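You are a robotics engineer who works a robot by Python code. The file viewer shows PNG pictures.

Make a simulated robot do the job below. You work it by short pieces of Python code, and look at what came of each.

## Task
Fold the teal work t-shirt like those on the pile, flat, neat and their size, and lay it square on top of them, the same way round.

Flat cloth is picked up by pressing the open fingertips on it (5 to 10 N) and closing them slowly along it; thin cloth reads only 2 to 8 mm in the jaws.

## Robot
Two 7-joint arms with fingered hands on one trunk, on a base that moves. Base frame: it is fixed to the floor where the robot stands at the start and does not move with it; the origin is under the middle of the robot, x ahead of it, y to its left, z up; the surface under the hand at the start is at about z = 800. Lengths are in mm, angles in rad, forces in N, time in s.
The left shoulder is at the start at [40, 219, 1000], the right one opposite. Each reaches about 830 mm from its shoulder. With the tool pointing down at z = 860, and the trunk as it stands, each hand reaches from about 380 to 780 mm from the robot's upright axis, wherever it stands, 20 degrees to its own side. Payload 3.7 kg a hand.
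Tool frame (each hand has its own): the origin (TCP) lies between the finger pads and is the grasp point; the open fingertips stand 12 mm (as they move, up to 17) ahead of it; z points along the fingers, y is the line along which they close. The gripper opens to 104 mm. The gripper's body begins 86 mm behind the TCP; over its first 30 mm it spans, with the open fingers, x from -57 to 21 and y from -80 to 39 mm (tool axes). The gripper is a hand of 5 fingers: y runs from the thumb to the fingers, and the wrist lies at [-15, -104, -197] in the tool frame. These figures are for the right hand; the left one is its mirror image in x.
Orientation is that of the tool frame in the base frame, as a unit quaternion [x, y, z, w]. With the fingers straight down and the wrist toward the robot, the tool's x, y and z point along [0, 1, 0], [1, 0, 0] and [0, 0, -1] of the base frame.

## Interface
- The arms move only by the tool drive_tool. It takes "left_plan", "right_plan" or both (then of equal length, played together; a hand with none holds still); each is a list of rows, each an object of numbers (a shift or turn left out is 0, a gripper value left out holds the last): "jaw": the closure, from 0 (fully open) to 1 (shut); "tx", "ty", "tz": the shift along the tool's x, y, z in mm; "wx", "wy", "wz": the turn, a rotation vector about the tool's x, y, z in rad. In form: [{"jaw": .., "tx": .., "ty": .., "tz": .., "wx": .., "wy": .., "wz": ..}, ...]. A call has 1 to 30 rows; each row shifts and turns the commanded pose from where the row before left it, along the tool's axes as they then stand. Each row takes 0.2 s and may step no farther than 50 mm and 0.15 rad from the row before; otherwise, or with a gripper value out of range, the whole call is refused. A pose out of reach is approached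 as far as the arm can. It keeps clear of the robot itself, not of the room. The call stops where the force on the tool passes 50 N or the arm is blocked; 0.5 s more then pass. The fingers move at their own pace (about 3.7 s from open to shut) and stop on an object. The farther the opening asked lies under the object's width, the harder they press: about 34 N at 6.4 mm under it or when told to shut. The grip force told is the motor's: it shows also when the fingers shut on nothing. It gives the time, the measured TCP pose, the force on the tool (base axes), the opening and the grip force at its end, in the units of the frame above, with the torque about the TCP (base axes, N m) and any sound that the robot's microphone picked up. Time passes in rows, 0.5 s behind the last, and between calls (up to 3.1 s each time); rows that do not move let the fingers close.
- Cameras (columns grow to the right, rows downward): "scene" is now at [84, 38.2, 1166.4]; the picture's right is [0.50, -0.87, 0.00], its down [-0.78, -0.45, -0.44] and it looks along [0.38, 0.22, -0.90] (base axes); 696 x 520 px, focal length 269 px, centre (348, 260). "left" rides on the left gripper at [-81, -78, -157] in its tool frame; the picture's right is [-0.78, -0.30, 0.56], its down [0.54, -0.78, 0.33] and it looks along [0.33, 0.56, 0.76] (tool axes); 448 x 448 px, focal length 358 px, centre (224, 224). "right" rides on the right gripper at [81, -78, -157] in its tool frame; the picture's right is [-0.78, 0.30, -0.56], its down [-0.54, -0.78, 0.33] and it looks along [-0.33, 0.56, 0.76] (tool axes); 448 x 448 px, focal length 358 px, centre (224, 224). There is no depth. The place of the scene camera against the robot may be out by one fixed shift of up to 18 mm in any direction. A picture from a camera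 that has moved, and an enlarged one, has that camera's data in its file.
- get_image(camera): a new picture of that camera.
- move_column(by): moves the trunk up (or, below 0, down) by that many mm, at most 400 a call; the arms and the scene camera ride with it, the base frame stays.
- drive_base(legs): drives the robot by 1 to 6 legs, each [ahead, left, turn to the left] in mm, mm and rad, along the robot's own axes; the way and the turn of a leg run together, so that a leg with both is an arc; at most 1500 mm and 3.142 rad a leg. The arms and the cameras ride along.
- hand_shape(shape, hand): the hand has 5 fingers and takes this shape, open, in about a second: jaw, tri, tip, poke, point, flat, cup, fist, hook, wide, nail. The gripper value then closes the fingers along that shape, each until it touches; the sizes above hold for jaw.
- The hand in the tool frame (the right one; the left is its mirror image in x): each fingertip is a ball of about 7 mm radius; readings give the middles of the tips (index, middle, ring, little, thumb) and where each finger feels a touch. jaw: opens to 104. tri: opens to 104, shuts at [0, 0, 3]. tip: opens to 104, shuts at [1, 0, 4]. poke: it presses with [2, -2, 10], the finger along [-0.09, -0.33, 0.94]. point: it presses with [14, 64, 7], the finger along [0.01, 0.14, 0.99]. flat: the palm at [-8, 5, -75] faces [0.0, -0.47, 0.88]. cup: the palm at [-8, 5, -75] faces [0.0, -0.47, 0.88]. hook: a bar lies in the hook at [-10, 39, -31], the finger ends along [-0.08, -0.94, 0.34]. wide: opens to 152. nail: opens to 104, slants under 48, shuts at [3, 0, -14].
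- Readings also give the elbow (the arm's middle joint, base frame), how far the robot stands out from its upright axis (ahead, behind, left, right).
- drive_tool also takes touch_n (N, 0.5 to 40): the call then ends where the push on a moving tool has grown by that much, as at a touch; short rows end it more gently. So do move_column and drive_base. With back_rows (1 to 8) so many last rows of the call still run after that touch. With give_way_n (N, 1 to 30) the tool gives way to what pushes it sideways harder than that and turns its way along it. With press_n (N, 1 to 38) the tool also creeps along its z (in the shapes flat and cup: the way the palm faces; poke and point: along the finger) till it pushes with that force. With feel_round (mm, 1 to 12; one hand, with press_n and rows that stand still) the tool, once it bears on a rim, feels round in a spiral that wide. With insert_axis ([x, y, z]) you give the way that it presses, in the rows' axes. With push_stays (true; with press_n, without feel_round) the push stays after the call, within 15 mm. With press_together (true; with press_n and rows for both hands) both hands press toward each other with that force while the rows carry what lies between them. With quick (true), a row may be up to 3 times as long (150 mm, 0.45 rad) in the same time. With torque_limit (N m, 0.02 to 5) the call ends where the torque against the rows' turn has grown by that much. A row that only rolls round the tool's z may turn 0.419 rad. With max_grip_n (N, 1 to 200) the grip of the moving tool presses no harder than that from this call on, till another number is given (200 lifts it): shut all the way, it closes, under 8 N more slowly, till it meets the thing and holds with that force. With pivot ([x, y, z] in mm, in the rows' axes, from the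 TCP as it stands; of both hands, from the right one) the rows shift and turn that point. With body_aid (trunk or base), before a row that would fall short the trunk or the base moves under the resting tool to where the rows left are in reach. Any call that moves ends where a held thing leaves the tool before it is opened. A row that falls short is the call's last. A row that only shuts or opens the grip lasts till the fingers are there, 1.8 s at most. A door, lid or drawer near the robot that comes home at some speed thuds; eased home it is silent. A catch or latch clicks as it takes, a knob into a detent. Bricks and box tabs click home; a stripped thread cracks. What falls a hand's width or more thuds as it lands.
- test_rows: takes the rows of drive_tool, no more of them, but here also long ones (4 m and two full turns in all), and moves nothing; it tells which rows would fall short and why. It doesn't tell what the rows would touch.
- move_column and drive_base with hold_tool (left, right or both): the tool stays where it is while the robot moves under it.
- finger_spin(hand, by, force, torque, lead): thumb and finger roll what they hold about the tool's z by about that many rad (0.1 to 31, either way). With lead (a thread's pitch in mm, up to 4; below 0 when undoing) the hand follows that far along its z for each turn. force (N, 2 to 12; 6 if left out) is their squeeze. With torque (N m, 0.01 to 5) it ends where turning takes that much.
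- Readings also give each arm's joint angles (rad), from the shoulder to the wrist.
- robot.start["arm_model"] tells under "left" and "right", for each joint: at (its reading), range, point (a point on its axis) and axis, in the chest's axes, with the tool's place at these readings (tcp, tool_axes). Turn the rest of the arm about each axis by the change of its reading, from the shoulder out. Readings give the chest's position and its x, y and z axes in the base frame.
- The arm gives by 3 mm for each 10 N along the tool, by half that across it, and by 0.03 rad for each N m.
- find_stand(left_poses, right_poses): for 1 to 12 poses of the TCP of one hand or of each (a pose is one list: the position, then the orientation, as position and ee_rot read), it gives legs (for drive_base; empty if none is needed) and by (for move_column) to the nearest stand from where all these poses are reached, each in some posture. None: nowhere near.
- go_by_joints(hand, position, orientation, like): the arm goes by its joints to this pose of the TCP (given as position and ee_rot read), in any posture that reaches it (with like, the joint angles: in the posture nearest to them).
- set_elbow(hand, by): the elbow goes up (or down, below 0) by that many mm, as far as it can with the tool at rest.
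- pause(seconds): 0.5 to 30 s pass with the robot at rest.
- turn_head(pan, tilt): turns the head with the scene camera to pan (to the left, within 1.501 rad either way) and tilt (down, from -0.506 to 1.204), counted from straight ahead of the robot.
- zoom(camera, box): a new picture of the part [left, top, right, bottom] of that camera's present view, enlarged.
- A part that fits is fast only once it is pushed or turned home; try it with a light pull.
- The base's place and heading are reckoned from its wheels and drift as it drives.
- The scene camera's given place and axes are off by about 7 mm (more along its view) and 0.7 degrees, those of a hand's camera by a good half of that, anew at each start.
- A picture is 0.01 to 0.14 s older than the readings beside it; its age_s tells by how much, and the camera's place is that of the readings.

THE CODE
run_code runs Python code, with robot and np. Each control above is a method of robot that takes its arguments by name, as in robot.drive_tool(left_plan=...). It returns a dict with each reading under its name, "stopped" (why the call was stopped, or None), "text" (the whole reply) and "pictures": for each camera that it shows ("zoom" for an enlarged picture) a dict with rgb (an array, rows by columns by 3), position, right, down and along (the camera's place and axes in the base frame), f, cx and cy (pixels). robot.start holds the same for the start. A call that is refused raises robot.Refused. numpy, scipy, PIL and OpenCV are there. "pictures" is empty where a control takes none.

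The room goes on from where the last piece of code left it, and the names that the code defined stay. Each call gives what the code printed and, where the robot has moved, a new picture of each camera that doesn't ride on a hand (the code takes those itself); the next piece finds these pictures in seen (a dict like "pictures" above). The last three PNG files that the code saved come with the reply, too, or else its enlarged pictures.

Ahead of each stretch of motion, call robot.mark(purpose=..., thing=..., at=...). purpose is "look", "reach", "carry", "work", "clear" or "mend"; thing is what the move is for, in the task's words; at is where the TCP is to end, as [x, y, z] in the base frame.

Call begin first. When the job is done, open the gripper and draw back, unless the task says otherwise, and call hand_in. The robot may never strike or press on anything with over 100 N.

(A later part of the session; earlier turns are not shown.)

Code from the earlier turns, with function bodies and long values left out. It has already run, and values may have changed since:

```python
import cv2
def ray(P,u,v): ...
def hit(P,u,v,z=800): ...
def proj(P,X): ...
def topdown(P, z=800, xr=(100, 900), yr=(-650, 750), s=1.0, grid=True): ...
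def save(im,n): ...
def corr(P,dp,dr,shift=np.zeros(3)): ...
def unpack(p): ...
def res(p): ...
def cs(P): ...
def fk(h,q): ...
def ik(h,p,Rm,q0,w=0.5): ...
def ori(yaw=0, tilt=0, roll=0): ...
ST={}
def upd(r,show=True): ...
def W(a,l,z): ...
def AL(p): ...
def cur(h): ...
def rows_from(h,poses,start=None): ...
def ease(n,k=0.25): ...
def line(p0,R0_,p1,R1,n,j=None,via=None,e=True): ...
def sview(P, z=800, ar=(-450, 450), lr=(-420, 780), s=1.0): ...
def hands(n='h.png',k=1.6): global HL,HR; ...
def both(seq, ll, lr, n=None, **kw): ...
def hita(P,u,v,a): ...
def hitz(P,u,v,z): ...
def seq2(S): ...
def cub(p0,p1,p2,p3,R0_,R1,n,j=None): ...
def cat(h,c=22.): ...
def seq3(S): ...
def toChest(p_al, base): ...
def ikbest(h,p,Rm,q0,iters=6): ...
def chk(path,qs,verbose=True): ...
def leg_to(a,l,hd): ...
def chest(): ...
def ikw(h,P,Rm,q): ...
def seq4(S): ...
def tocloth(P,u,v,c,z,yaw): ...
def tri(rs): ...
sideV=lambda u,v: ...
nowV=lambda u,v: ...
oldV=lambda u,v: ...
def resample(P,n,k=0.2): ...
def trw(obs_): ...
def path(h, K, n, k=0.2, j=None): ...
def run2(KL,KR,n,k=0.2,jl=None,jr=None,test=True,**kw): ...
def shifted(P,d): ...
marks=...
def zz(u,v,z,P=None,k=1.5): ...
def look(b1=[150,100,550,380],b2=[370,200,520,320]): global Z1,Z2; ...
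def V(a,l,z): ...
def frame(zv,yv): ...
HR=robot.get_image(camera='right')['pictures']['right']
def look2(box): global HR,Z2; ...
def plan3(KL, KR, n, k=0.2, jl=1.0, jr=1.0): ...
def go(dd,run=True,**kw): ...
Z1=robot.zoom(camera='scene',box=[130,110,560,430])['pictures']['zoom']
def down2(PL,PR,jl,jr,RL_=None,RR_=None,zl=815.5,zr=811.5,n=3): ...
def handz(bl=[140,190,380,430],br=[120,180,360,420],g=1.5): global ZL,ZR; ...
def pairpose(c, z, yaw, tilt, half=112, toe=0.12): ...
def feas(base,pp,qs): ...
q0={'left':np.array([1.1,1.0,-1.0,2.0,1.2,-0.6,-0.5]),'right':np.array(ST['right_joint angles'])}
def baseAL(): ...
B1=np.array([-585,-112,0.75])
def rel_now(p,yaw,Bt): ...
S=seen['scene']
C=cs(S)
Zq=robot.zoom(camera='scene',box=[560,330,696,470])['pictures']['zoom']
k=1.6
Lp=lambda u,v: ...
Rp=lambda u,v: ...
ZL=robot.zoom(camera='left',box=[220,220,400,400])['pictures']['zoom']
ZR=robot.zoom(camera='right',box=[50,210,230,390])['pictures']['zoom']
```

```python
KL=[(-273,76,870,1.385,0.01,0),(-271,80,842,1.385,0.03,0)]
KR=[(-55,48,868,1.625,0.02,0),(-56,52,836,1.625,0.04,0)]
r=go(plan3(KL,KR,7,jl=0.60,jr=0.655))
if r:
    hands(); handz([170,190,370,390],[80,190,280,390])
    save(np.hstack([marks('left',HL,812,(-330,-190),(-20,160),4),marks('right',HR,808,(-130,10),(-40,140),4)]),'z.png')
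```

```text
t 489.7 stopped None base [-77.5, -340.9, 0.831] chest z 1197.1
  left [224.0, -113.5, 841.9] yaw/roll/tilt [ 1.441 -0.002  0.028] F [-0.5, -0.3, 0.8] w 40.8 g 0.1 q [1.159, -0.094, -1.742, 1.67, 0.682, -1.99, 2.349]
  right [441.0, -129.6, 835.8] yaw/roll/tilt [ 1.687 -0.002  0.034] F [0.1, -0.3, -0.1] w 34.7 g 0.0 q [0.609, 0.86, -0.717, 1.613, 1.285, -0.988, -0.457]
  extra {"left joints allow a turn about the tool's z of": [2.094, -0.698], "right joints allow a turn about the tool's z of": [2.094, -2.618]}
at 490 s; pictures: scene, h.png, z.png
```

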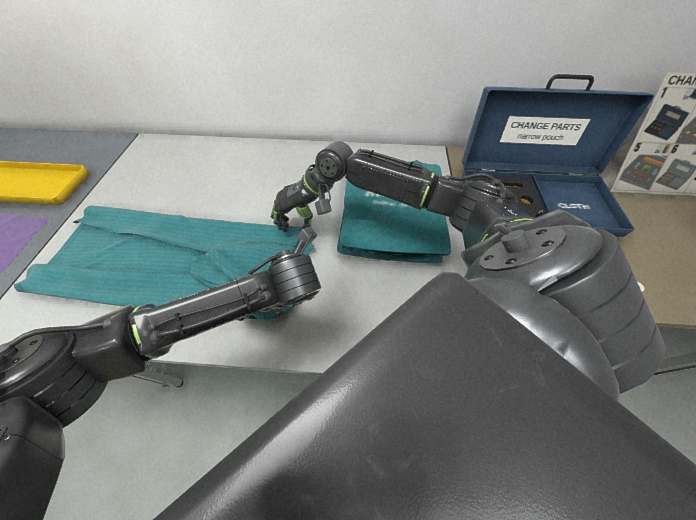

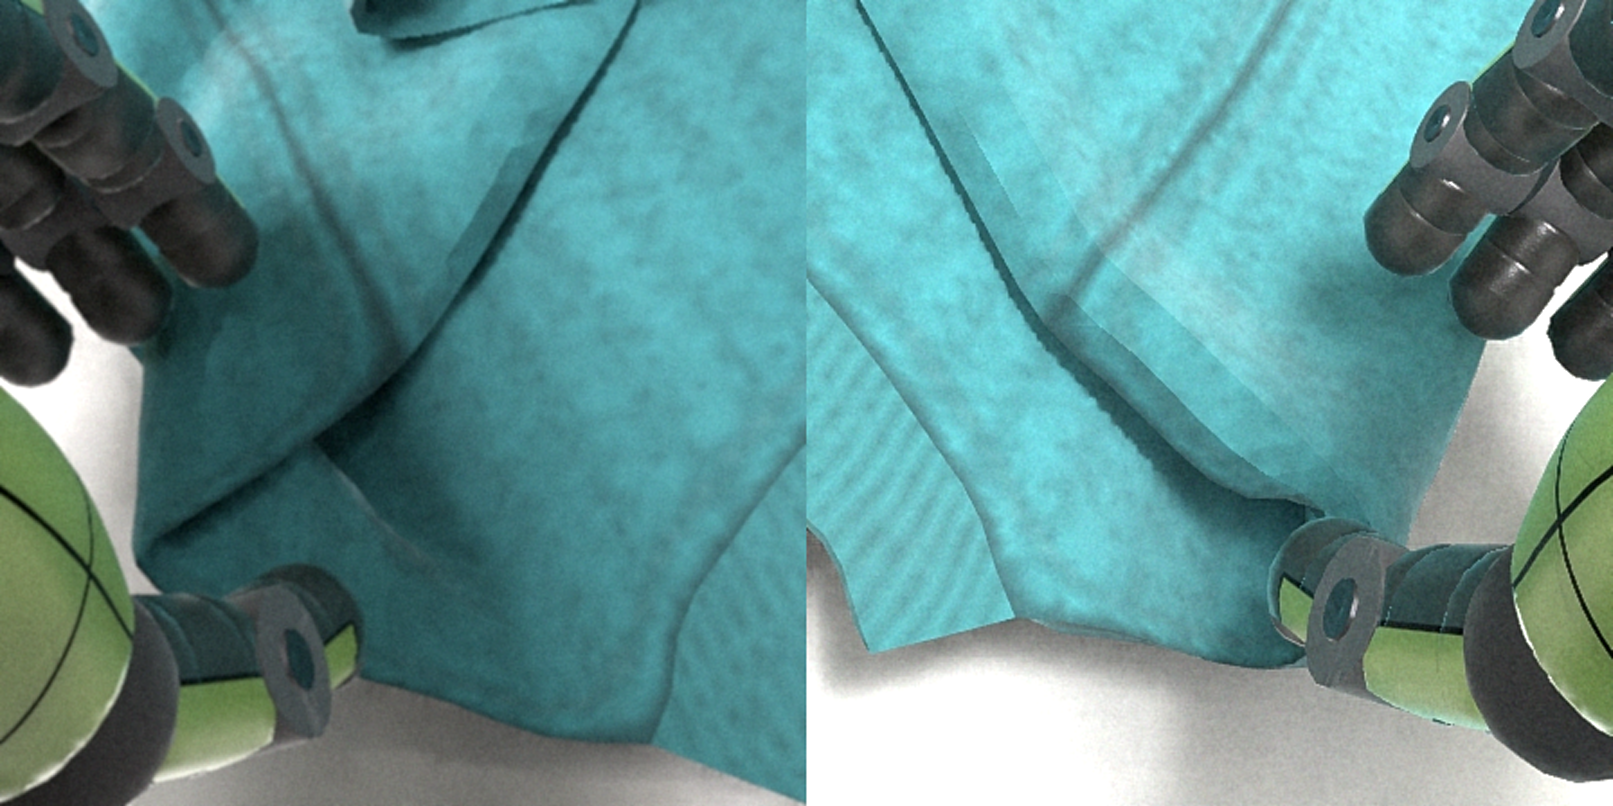

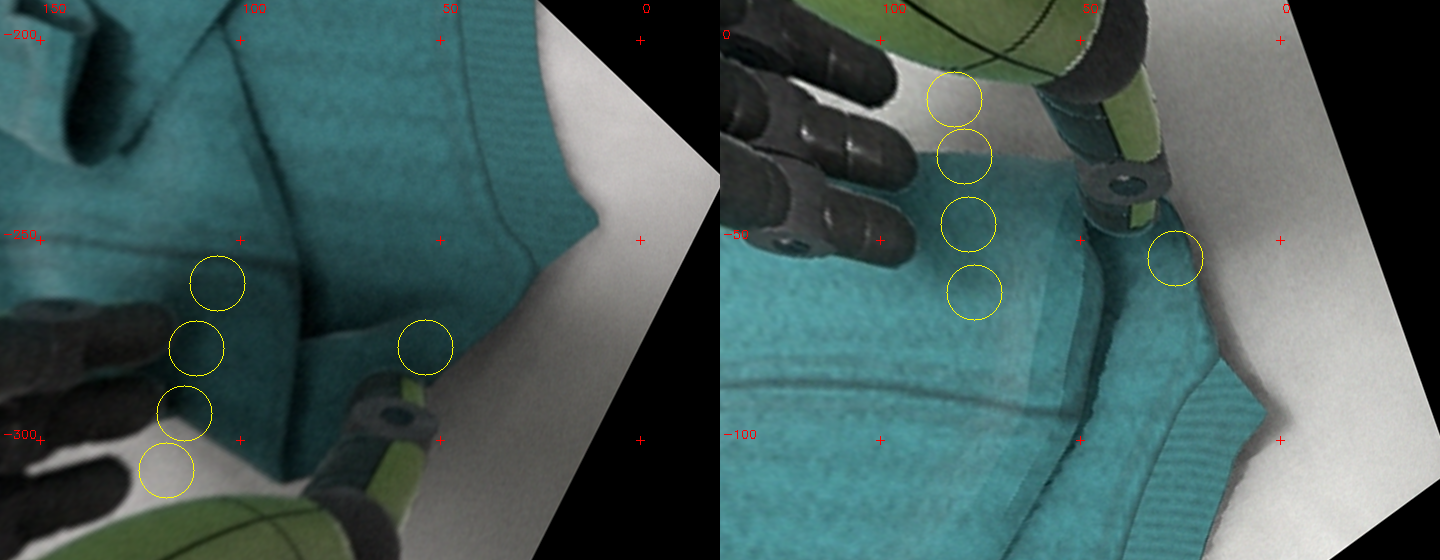

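```python
r=down2((-271,80),(-59,56),0.60,0.655,zl=817,zr=812,n=3)
handz([170,190,370,390],[80,190,280,390])
```

```text
t 492.0 stopped stopped in row 9 (left hand): the force on the tool changed by as much as was asked; the commanded pose now lies on the row's line, as far along as the tool got base [-77.5, -340.9, 0.831] chest z 1196.2
  left [225.2, -115.0, 819.2] yaw/roll/tilt [ 1.443 -0.002  0.03 ] F [-0.8, -0.1, 3.0] w 41.8 g 0.2 q [1.04, -0.091, -1.695, 1.621, 0.534, -2.002, 2.265]
  right [437.1, -125.8, 812.7] yaw/roll/tilt [ 1.687 -0.004  0.036] F [-0.2, 0.0, 0.5] w 35.7 g 0.1 q [0.586, 0.829, -0.731, 1.574, 1.265, -0.949, -0.482]
  extra {"left joints allow a turn about the tool's z of": [2.269, -0.698], "right joints allow a turn about the tool's z of": [2.443, -2.443], 'stopped in row 9 (left hand)': "the force on the tool changed by as much as was asked; the commanded pose now lies on the row's line, as far along as the tool got"}
at 492 s; pictures: scene, h.png
```

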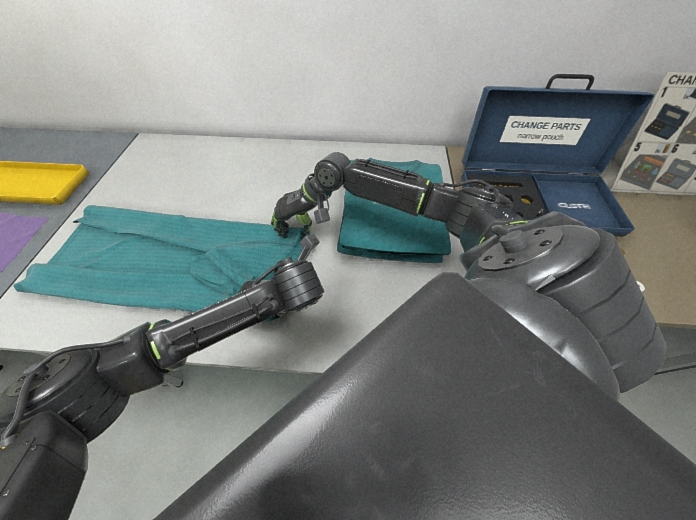

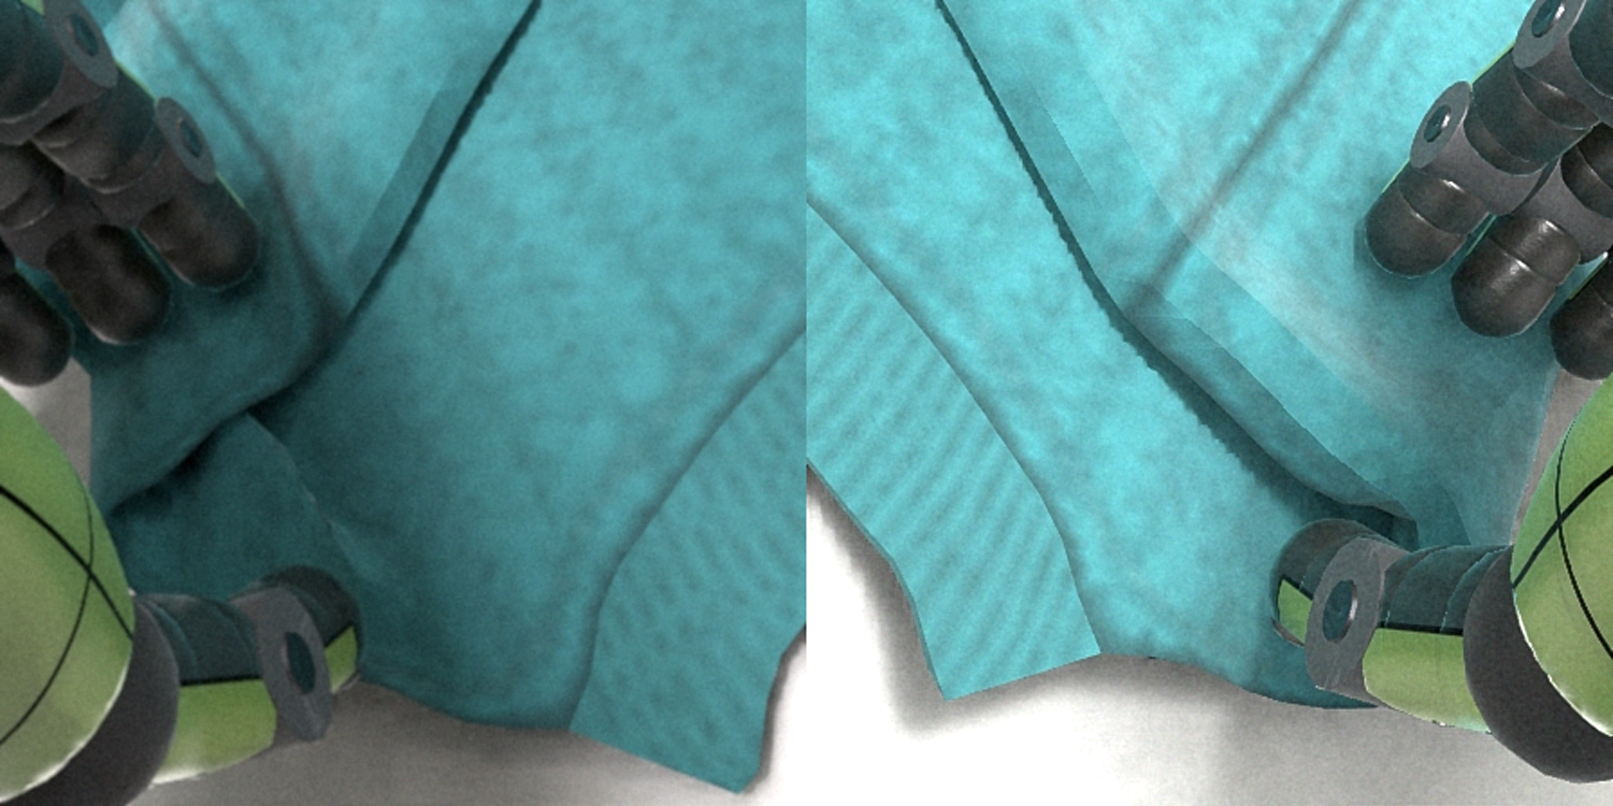

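```python
Lp=[dict(jaw=0.60)]*4+[dict(jaw=float(j)) for j in np.linspace(0.635,1,11)]+[dict(jaw=1.0)]*3
Rp=[dict(jaw=0.655)]*4+[dict(jaw=float(j)) for j in np.linspace(0.686,1,11)]+[dict(jaw=1.0)]*3
r=upd(robot.drive_tool(left_plan=Lp,right_plan=Rp,press_n=6))
hands('z.png'); handz([170,190,370,390],[80,190,280,390])
```

```text
t 498.1 stopped None base [-77.5, -340.9, 0.831] chest z 1196.3
  left [224.9, -114.9, 817.4] yaw/roll/tilt [ 1.443 -0.004  0.03 ] F [1.0, 0.4, 6.4] w 5.0 g 33.9 q [1.035, -0.089, -1.696, 1.618, 0.527, -1.997, 2.265]
  right [437.6, -124.2, 810.4] yaw/roll/tilt [ 1.685 -0.005  0.044] F [-0.2, 0.4, 6.4] w 4.2 g 33.4 q [0.583, 0.824, -0.73, 1.564, 1.267, -0.937, -0.492]
  extra {'left_mean force': [-0.06, 0.71, 5.64], 'right_mean force': [-0.48, 0.18, 5.61], "left joints allow a turn about the tool's z of": [2.269, -0.873], "right joints allow a turn about the tool's z of": [2.443, -2.443]}
at 499 s; pictures: scene, z.png, h.png
```

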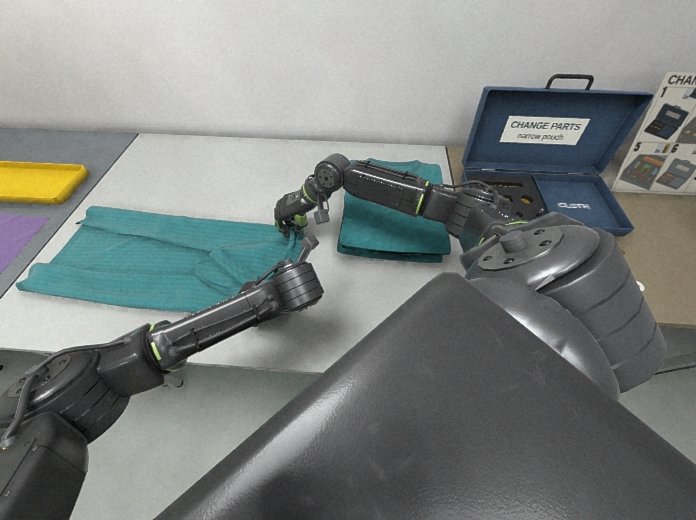

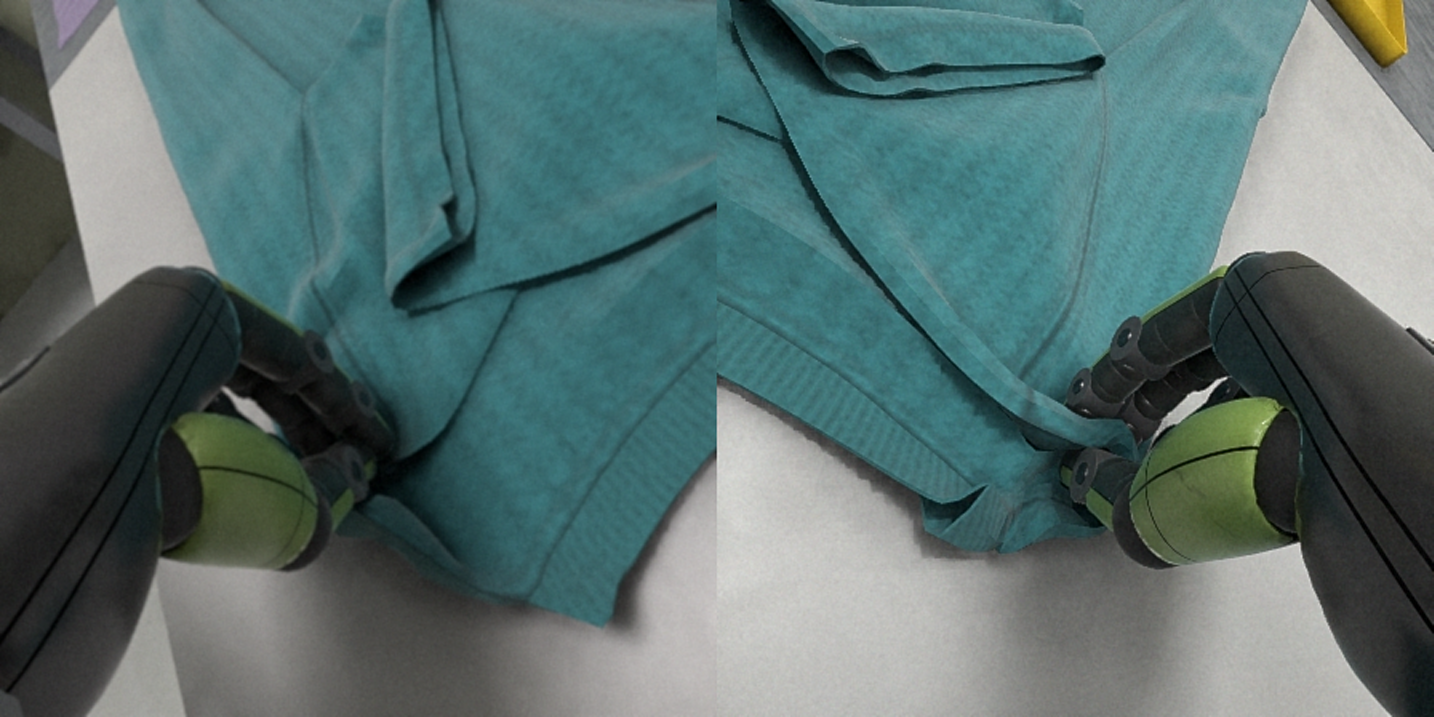

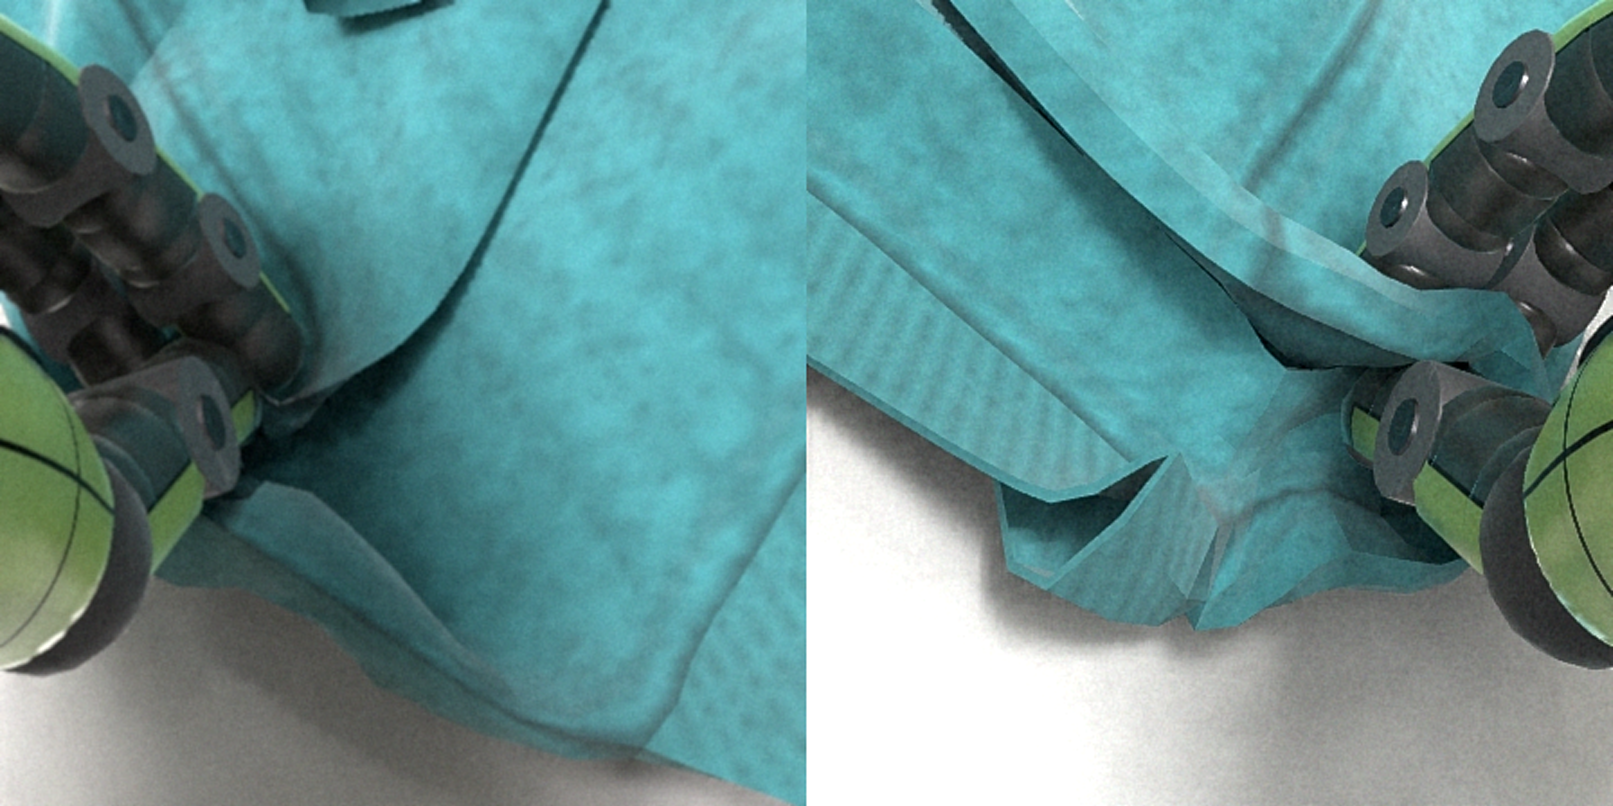

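```python
robot.mark(purpose='work',thing='collar half of the teal t-shirt',at=list(W(-135,490,850)))
KL=[(-271,82,845,1.385,0.0,0),(-272,90,885,1.385,-0.06,0)]
KR=[(-58,58,842,1.625,0.0,0),(-56,66,888,1.625,-0.06,0)]
r=go(plan3(KL,KR,8))
if r: look([0,130,400,400],[200,170,350,330])
```

```text
t 500.6 stopped None base [-77.5, -340.9, 0.831] chest z 1196.9
  left [223.2, -104.2, 883.4] yaw/roll/tilt [ 1.445  0.004 -0.06 ] F [-0.2, -0.2, 0.5] w 3.4 g 33.9 q [1.218, -0.031, -1.618, 1.744, 0.791, -2.014, 2.292]
  right [440.2, -117.0, 884.7] yaw/roll/tilt [ 1.685  0.004 -0.062] F [-0.4, 0.3, -0.4] w 3.8 g 34.2 q [0.775, 0.82, -0.749, 1.628, 1.248, -1.201, -0.332]
  extra {"left joints allow a turn about the tool's z of": [1.92, -0.873], "right joints allow a turn about the tool's z of": [1.745, -2.443]}
at 502 s; pictures: scene, h.png, z.png, z2.png
```

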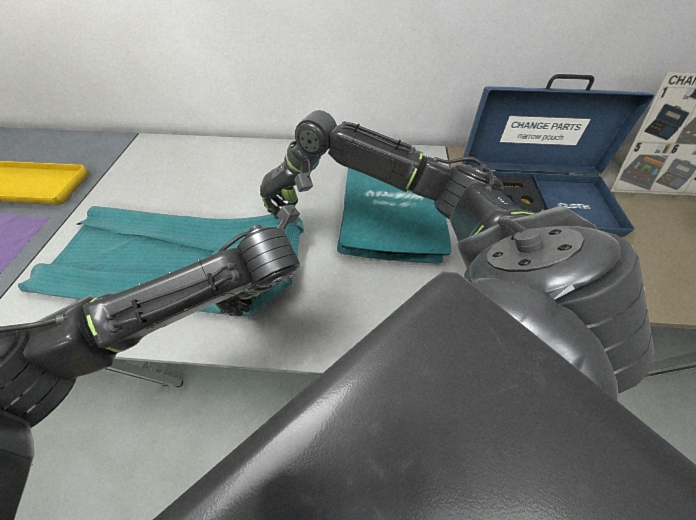

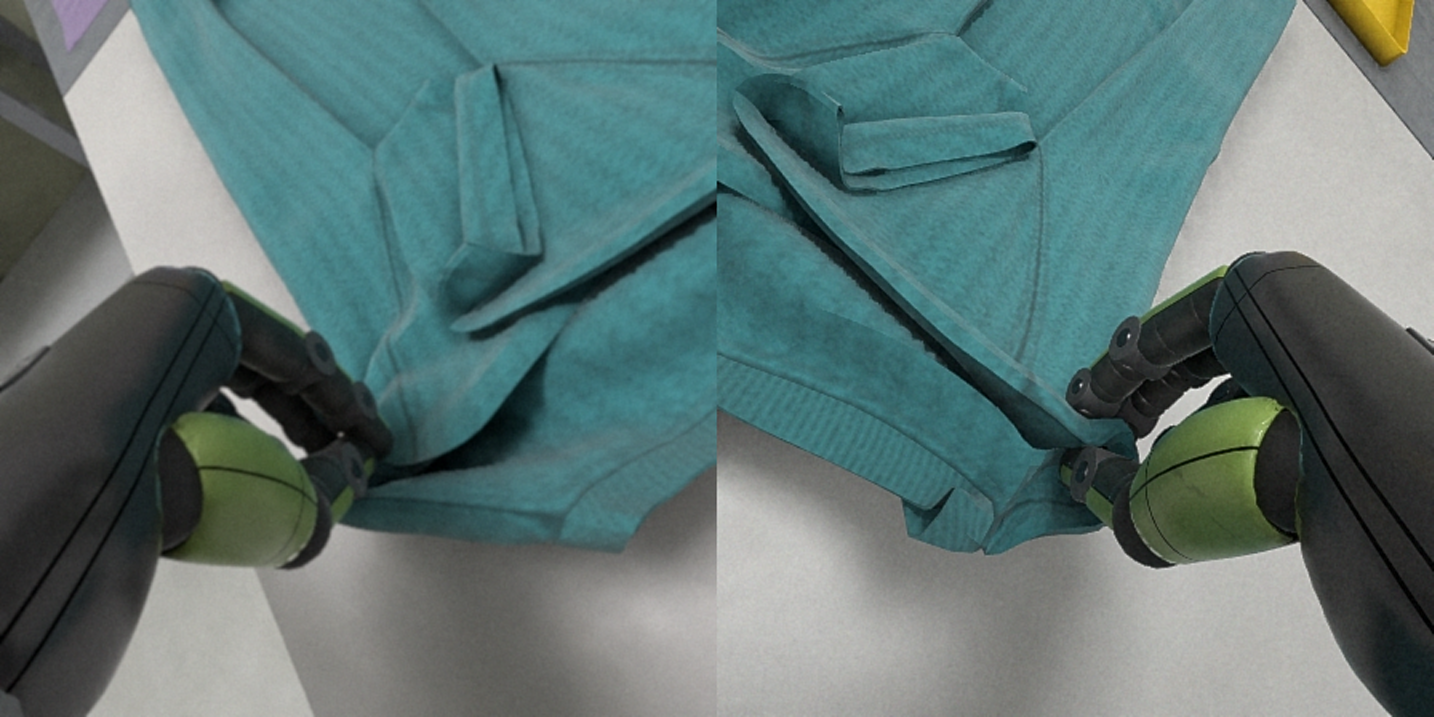

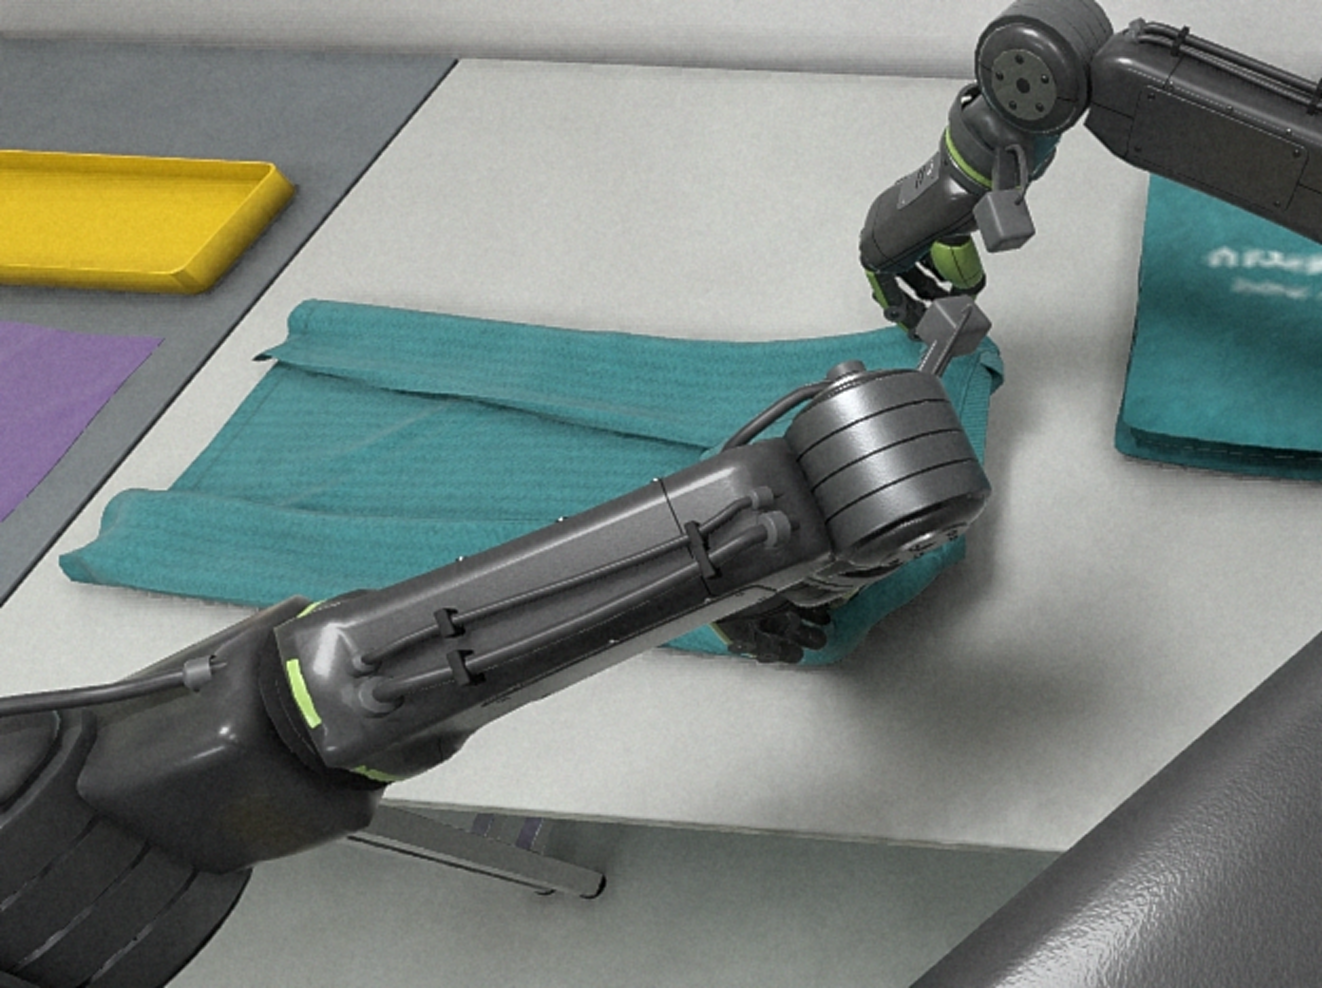

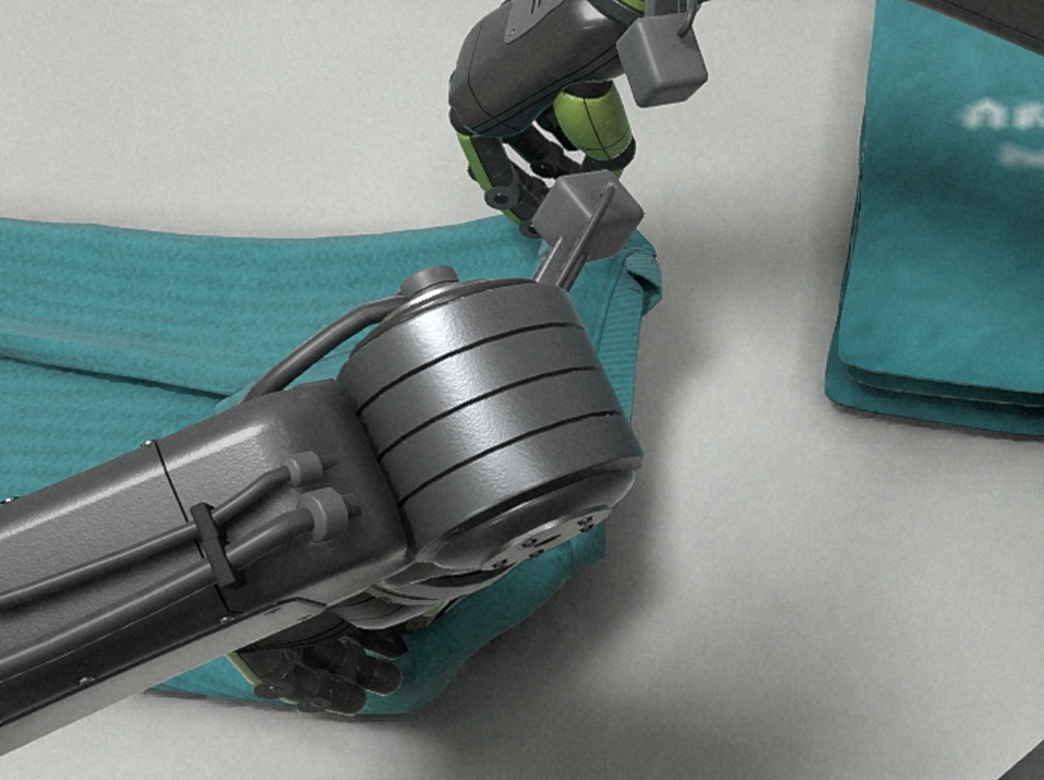

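```python
KL=[(-271,98,925,1.385,-0.13,0),(-270,108,958,1.385,-0.2,0)]
KR=[(-55,76,930,1.625,-0.13,0),(-54,90,966,1.625,-0.2,0)]
r=go(plan3(KL,KR,8))
if r:
    look([0,130,400,400],[200,120,350,330])
    save(sview(cs(Z1),z=810,ar=(-420,150),lr=(-60,760),s=1.4),'z2.png')
```

```text
t 503.8 stopped None base [-77.5, -340.9, 0.831] chest z 1194.9
  left [223.7, -86.1, 958.0] yaw/roll/tilt [ 1.444 -0.003 -0.201] F [-0.2, -0.2, 0.2] w 3.4 g 34.2 q [1.518, 0.066, -1.592, 1.799, 1.182, -1.862, 2.302]
  right [440.5, -91.8, 965.2] yaw/roll/tilt [ 1.681  0.001 -0.207] F [-0.4, 0.3, -0.6] w 3.8 g 34.1 q [1.058, 0.696, -0.806, 1.538, 1.243, -1.513, -0.229]
  extra {"left joints allow a turn about the tool's z of": [4.712, -1.047], "right joints allow a turn about the tool's z of": [3.142, -1.396]}
at 504 s; pictures: scene, h.png, z.png, z2.png
```

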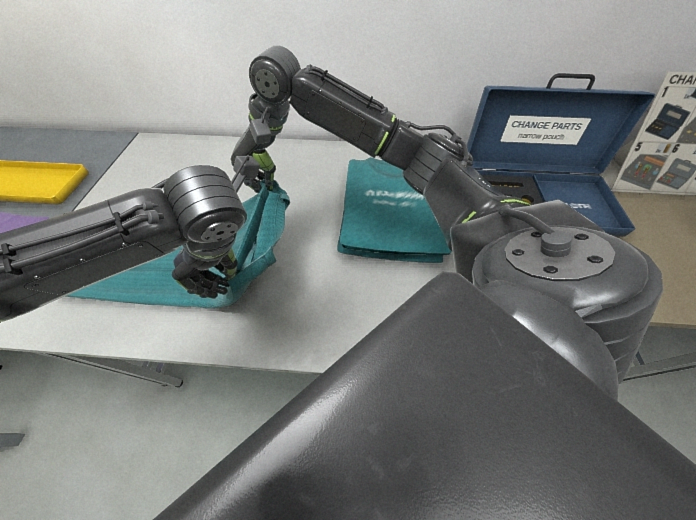

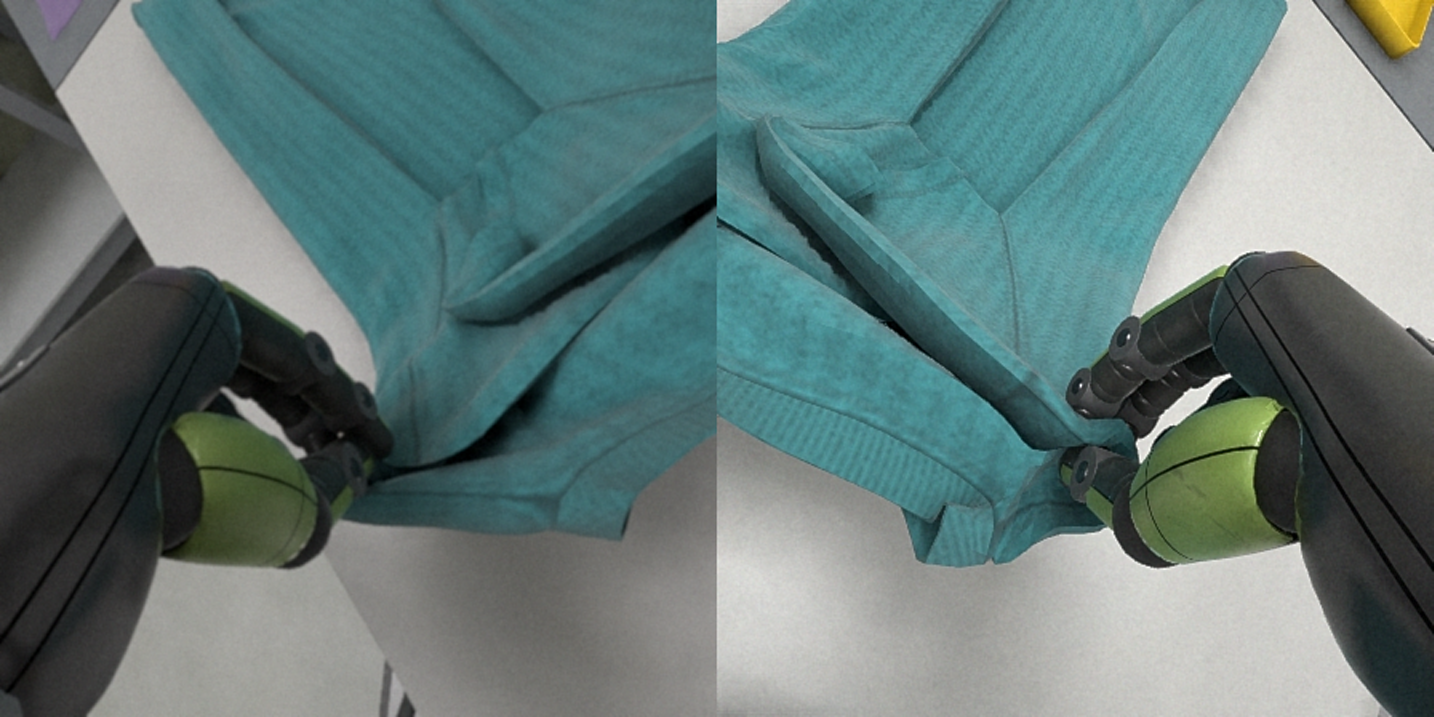

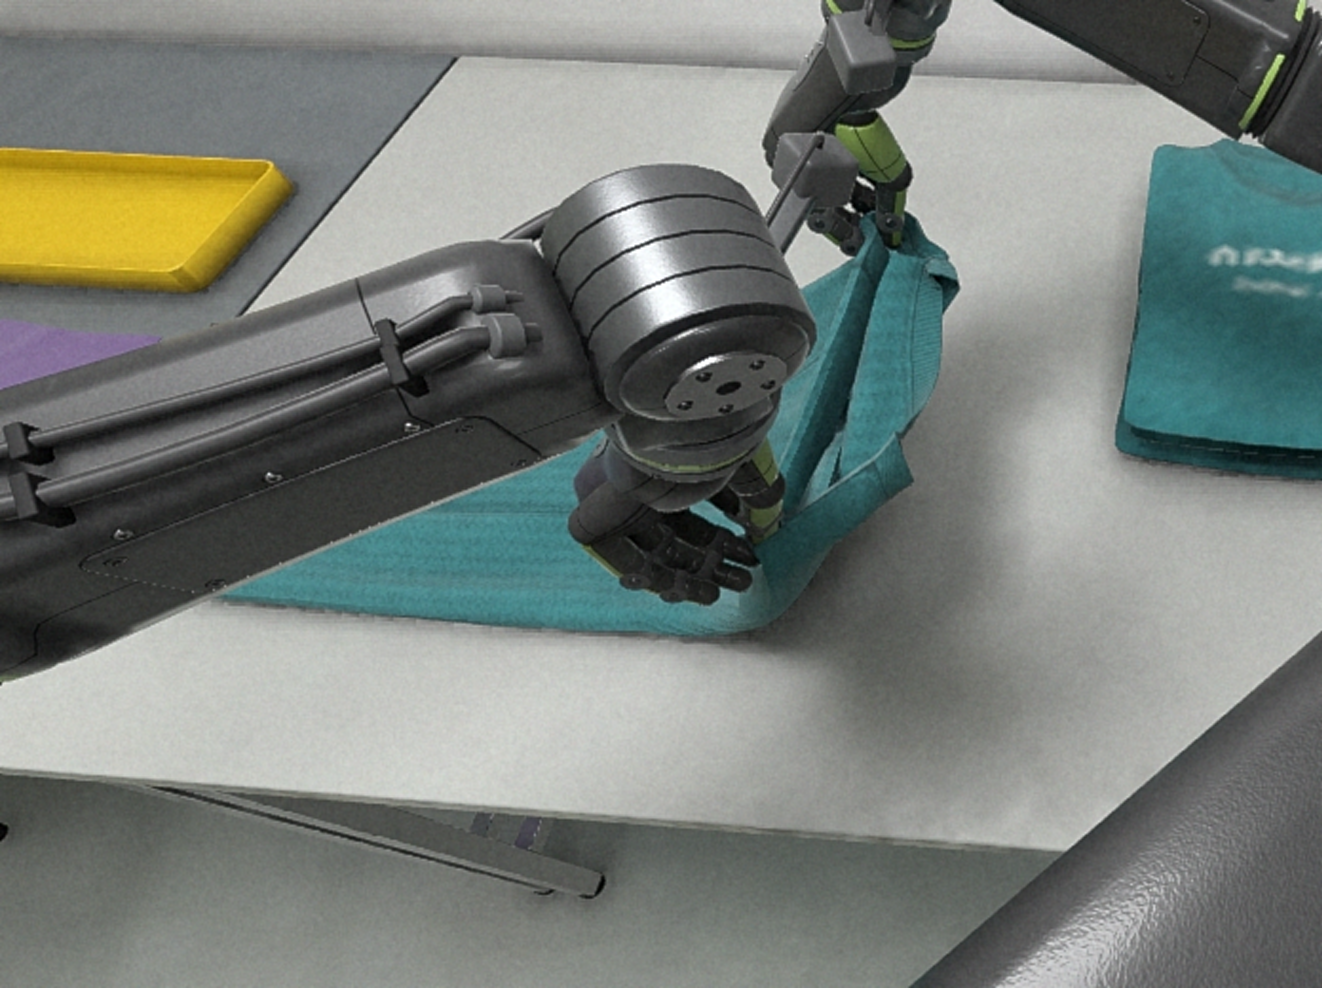

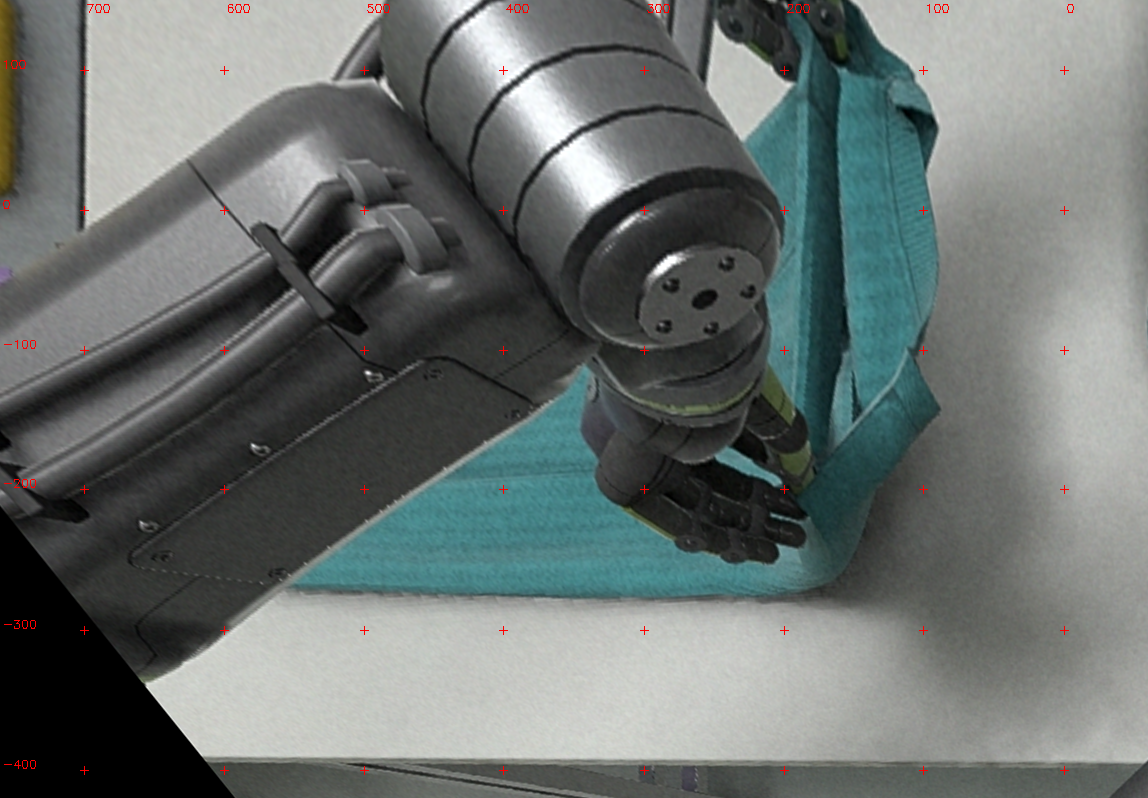

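```python
print('A hem corner',hitz(HL,134/1.6,6/1.6,808),'B hem corner',hitz(HR,(1286-717)/1.6,6/1.6,810))
print('A armpit',hitz(HL,442/1.6,203/1.6,812),hitz(HR,(910-717)/1.6,124/1.6,812),'B armpit',hitz(HL,545/1.6,112/1.6,812),hitz(HR,(1002-717)/1.6,213/1.6,812))
save(np.hstack([sview(HL,z=810,ar=(-350,60),lr=(100,700),s=1.3),sview(HR,z=810,ar=(-350,60),lr=(100,700),s=1.3)]),'z.png')
```

```text
A hem corner [-261.  674.  808.] B hem corner [ -2. 639. 810.]
A armpit [-188.  251.  812.] [-183.  253.  812.] B armpit [-111.  244.  812.] [-108.  246.  812.]
at 504 s; pictures: z.png
```

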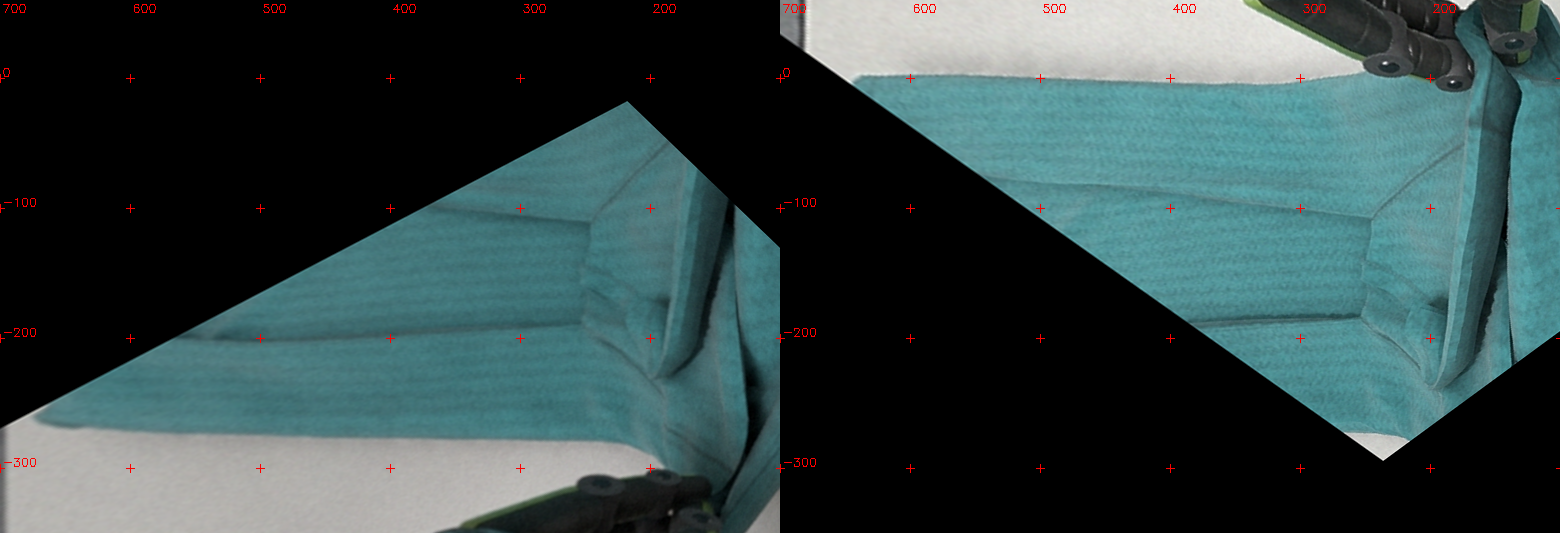

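```python
B=baseAL()
r=upd(robot.drive_base(legs=[leg_to(B[0]+10,B[1]+350,B[2])]))
print(baseAL(),AL(cur('left')[0]),AL(cur('right')[0]))
look([100,100,500,400],[200,120,400,330])
save(sview(cs(Z1),z=815,ar=(-420,150),lr=(100,760),s=1.5),'z2.png')
```

```text
t 506.9 stopped None base [-92.3, 5.1, 0.831] chest z 1194.8
  left [209.7, 261.4, 957.5] yaw/roll/tilt [ 1.442 -0.003 -0.203] F [-0.1, -0.2, 0.3] w 3.4 g 33.7 q [1.517, 0.068, -1.592, 1.798, 1.182, -1.862, 2.3]
  right [426.2, 255.7, 965.1] yaw/roll/tilt [ 1.679  0.001 -0.207] F [-0.5, 0.0, -0.4] w 3.8 g 33.9 q [1.058, 0.695, -0.806, 1.538, 1.243, -1.511, -0.229]
[-580.365  217.786    0.773] [-263.904  456.001] [-48.108 437.659]
at 508 s; pictures: scene, h.png, z.png, z2.png
```

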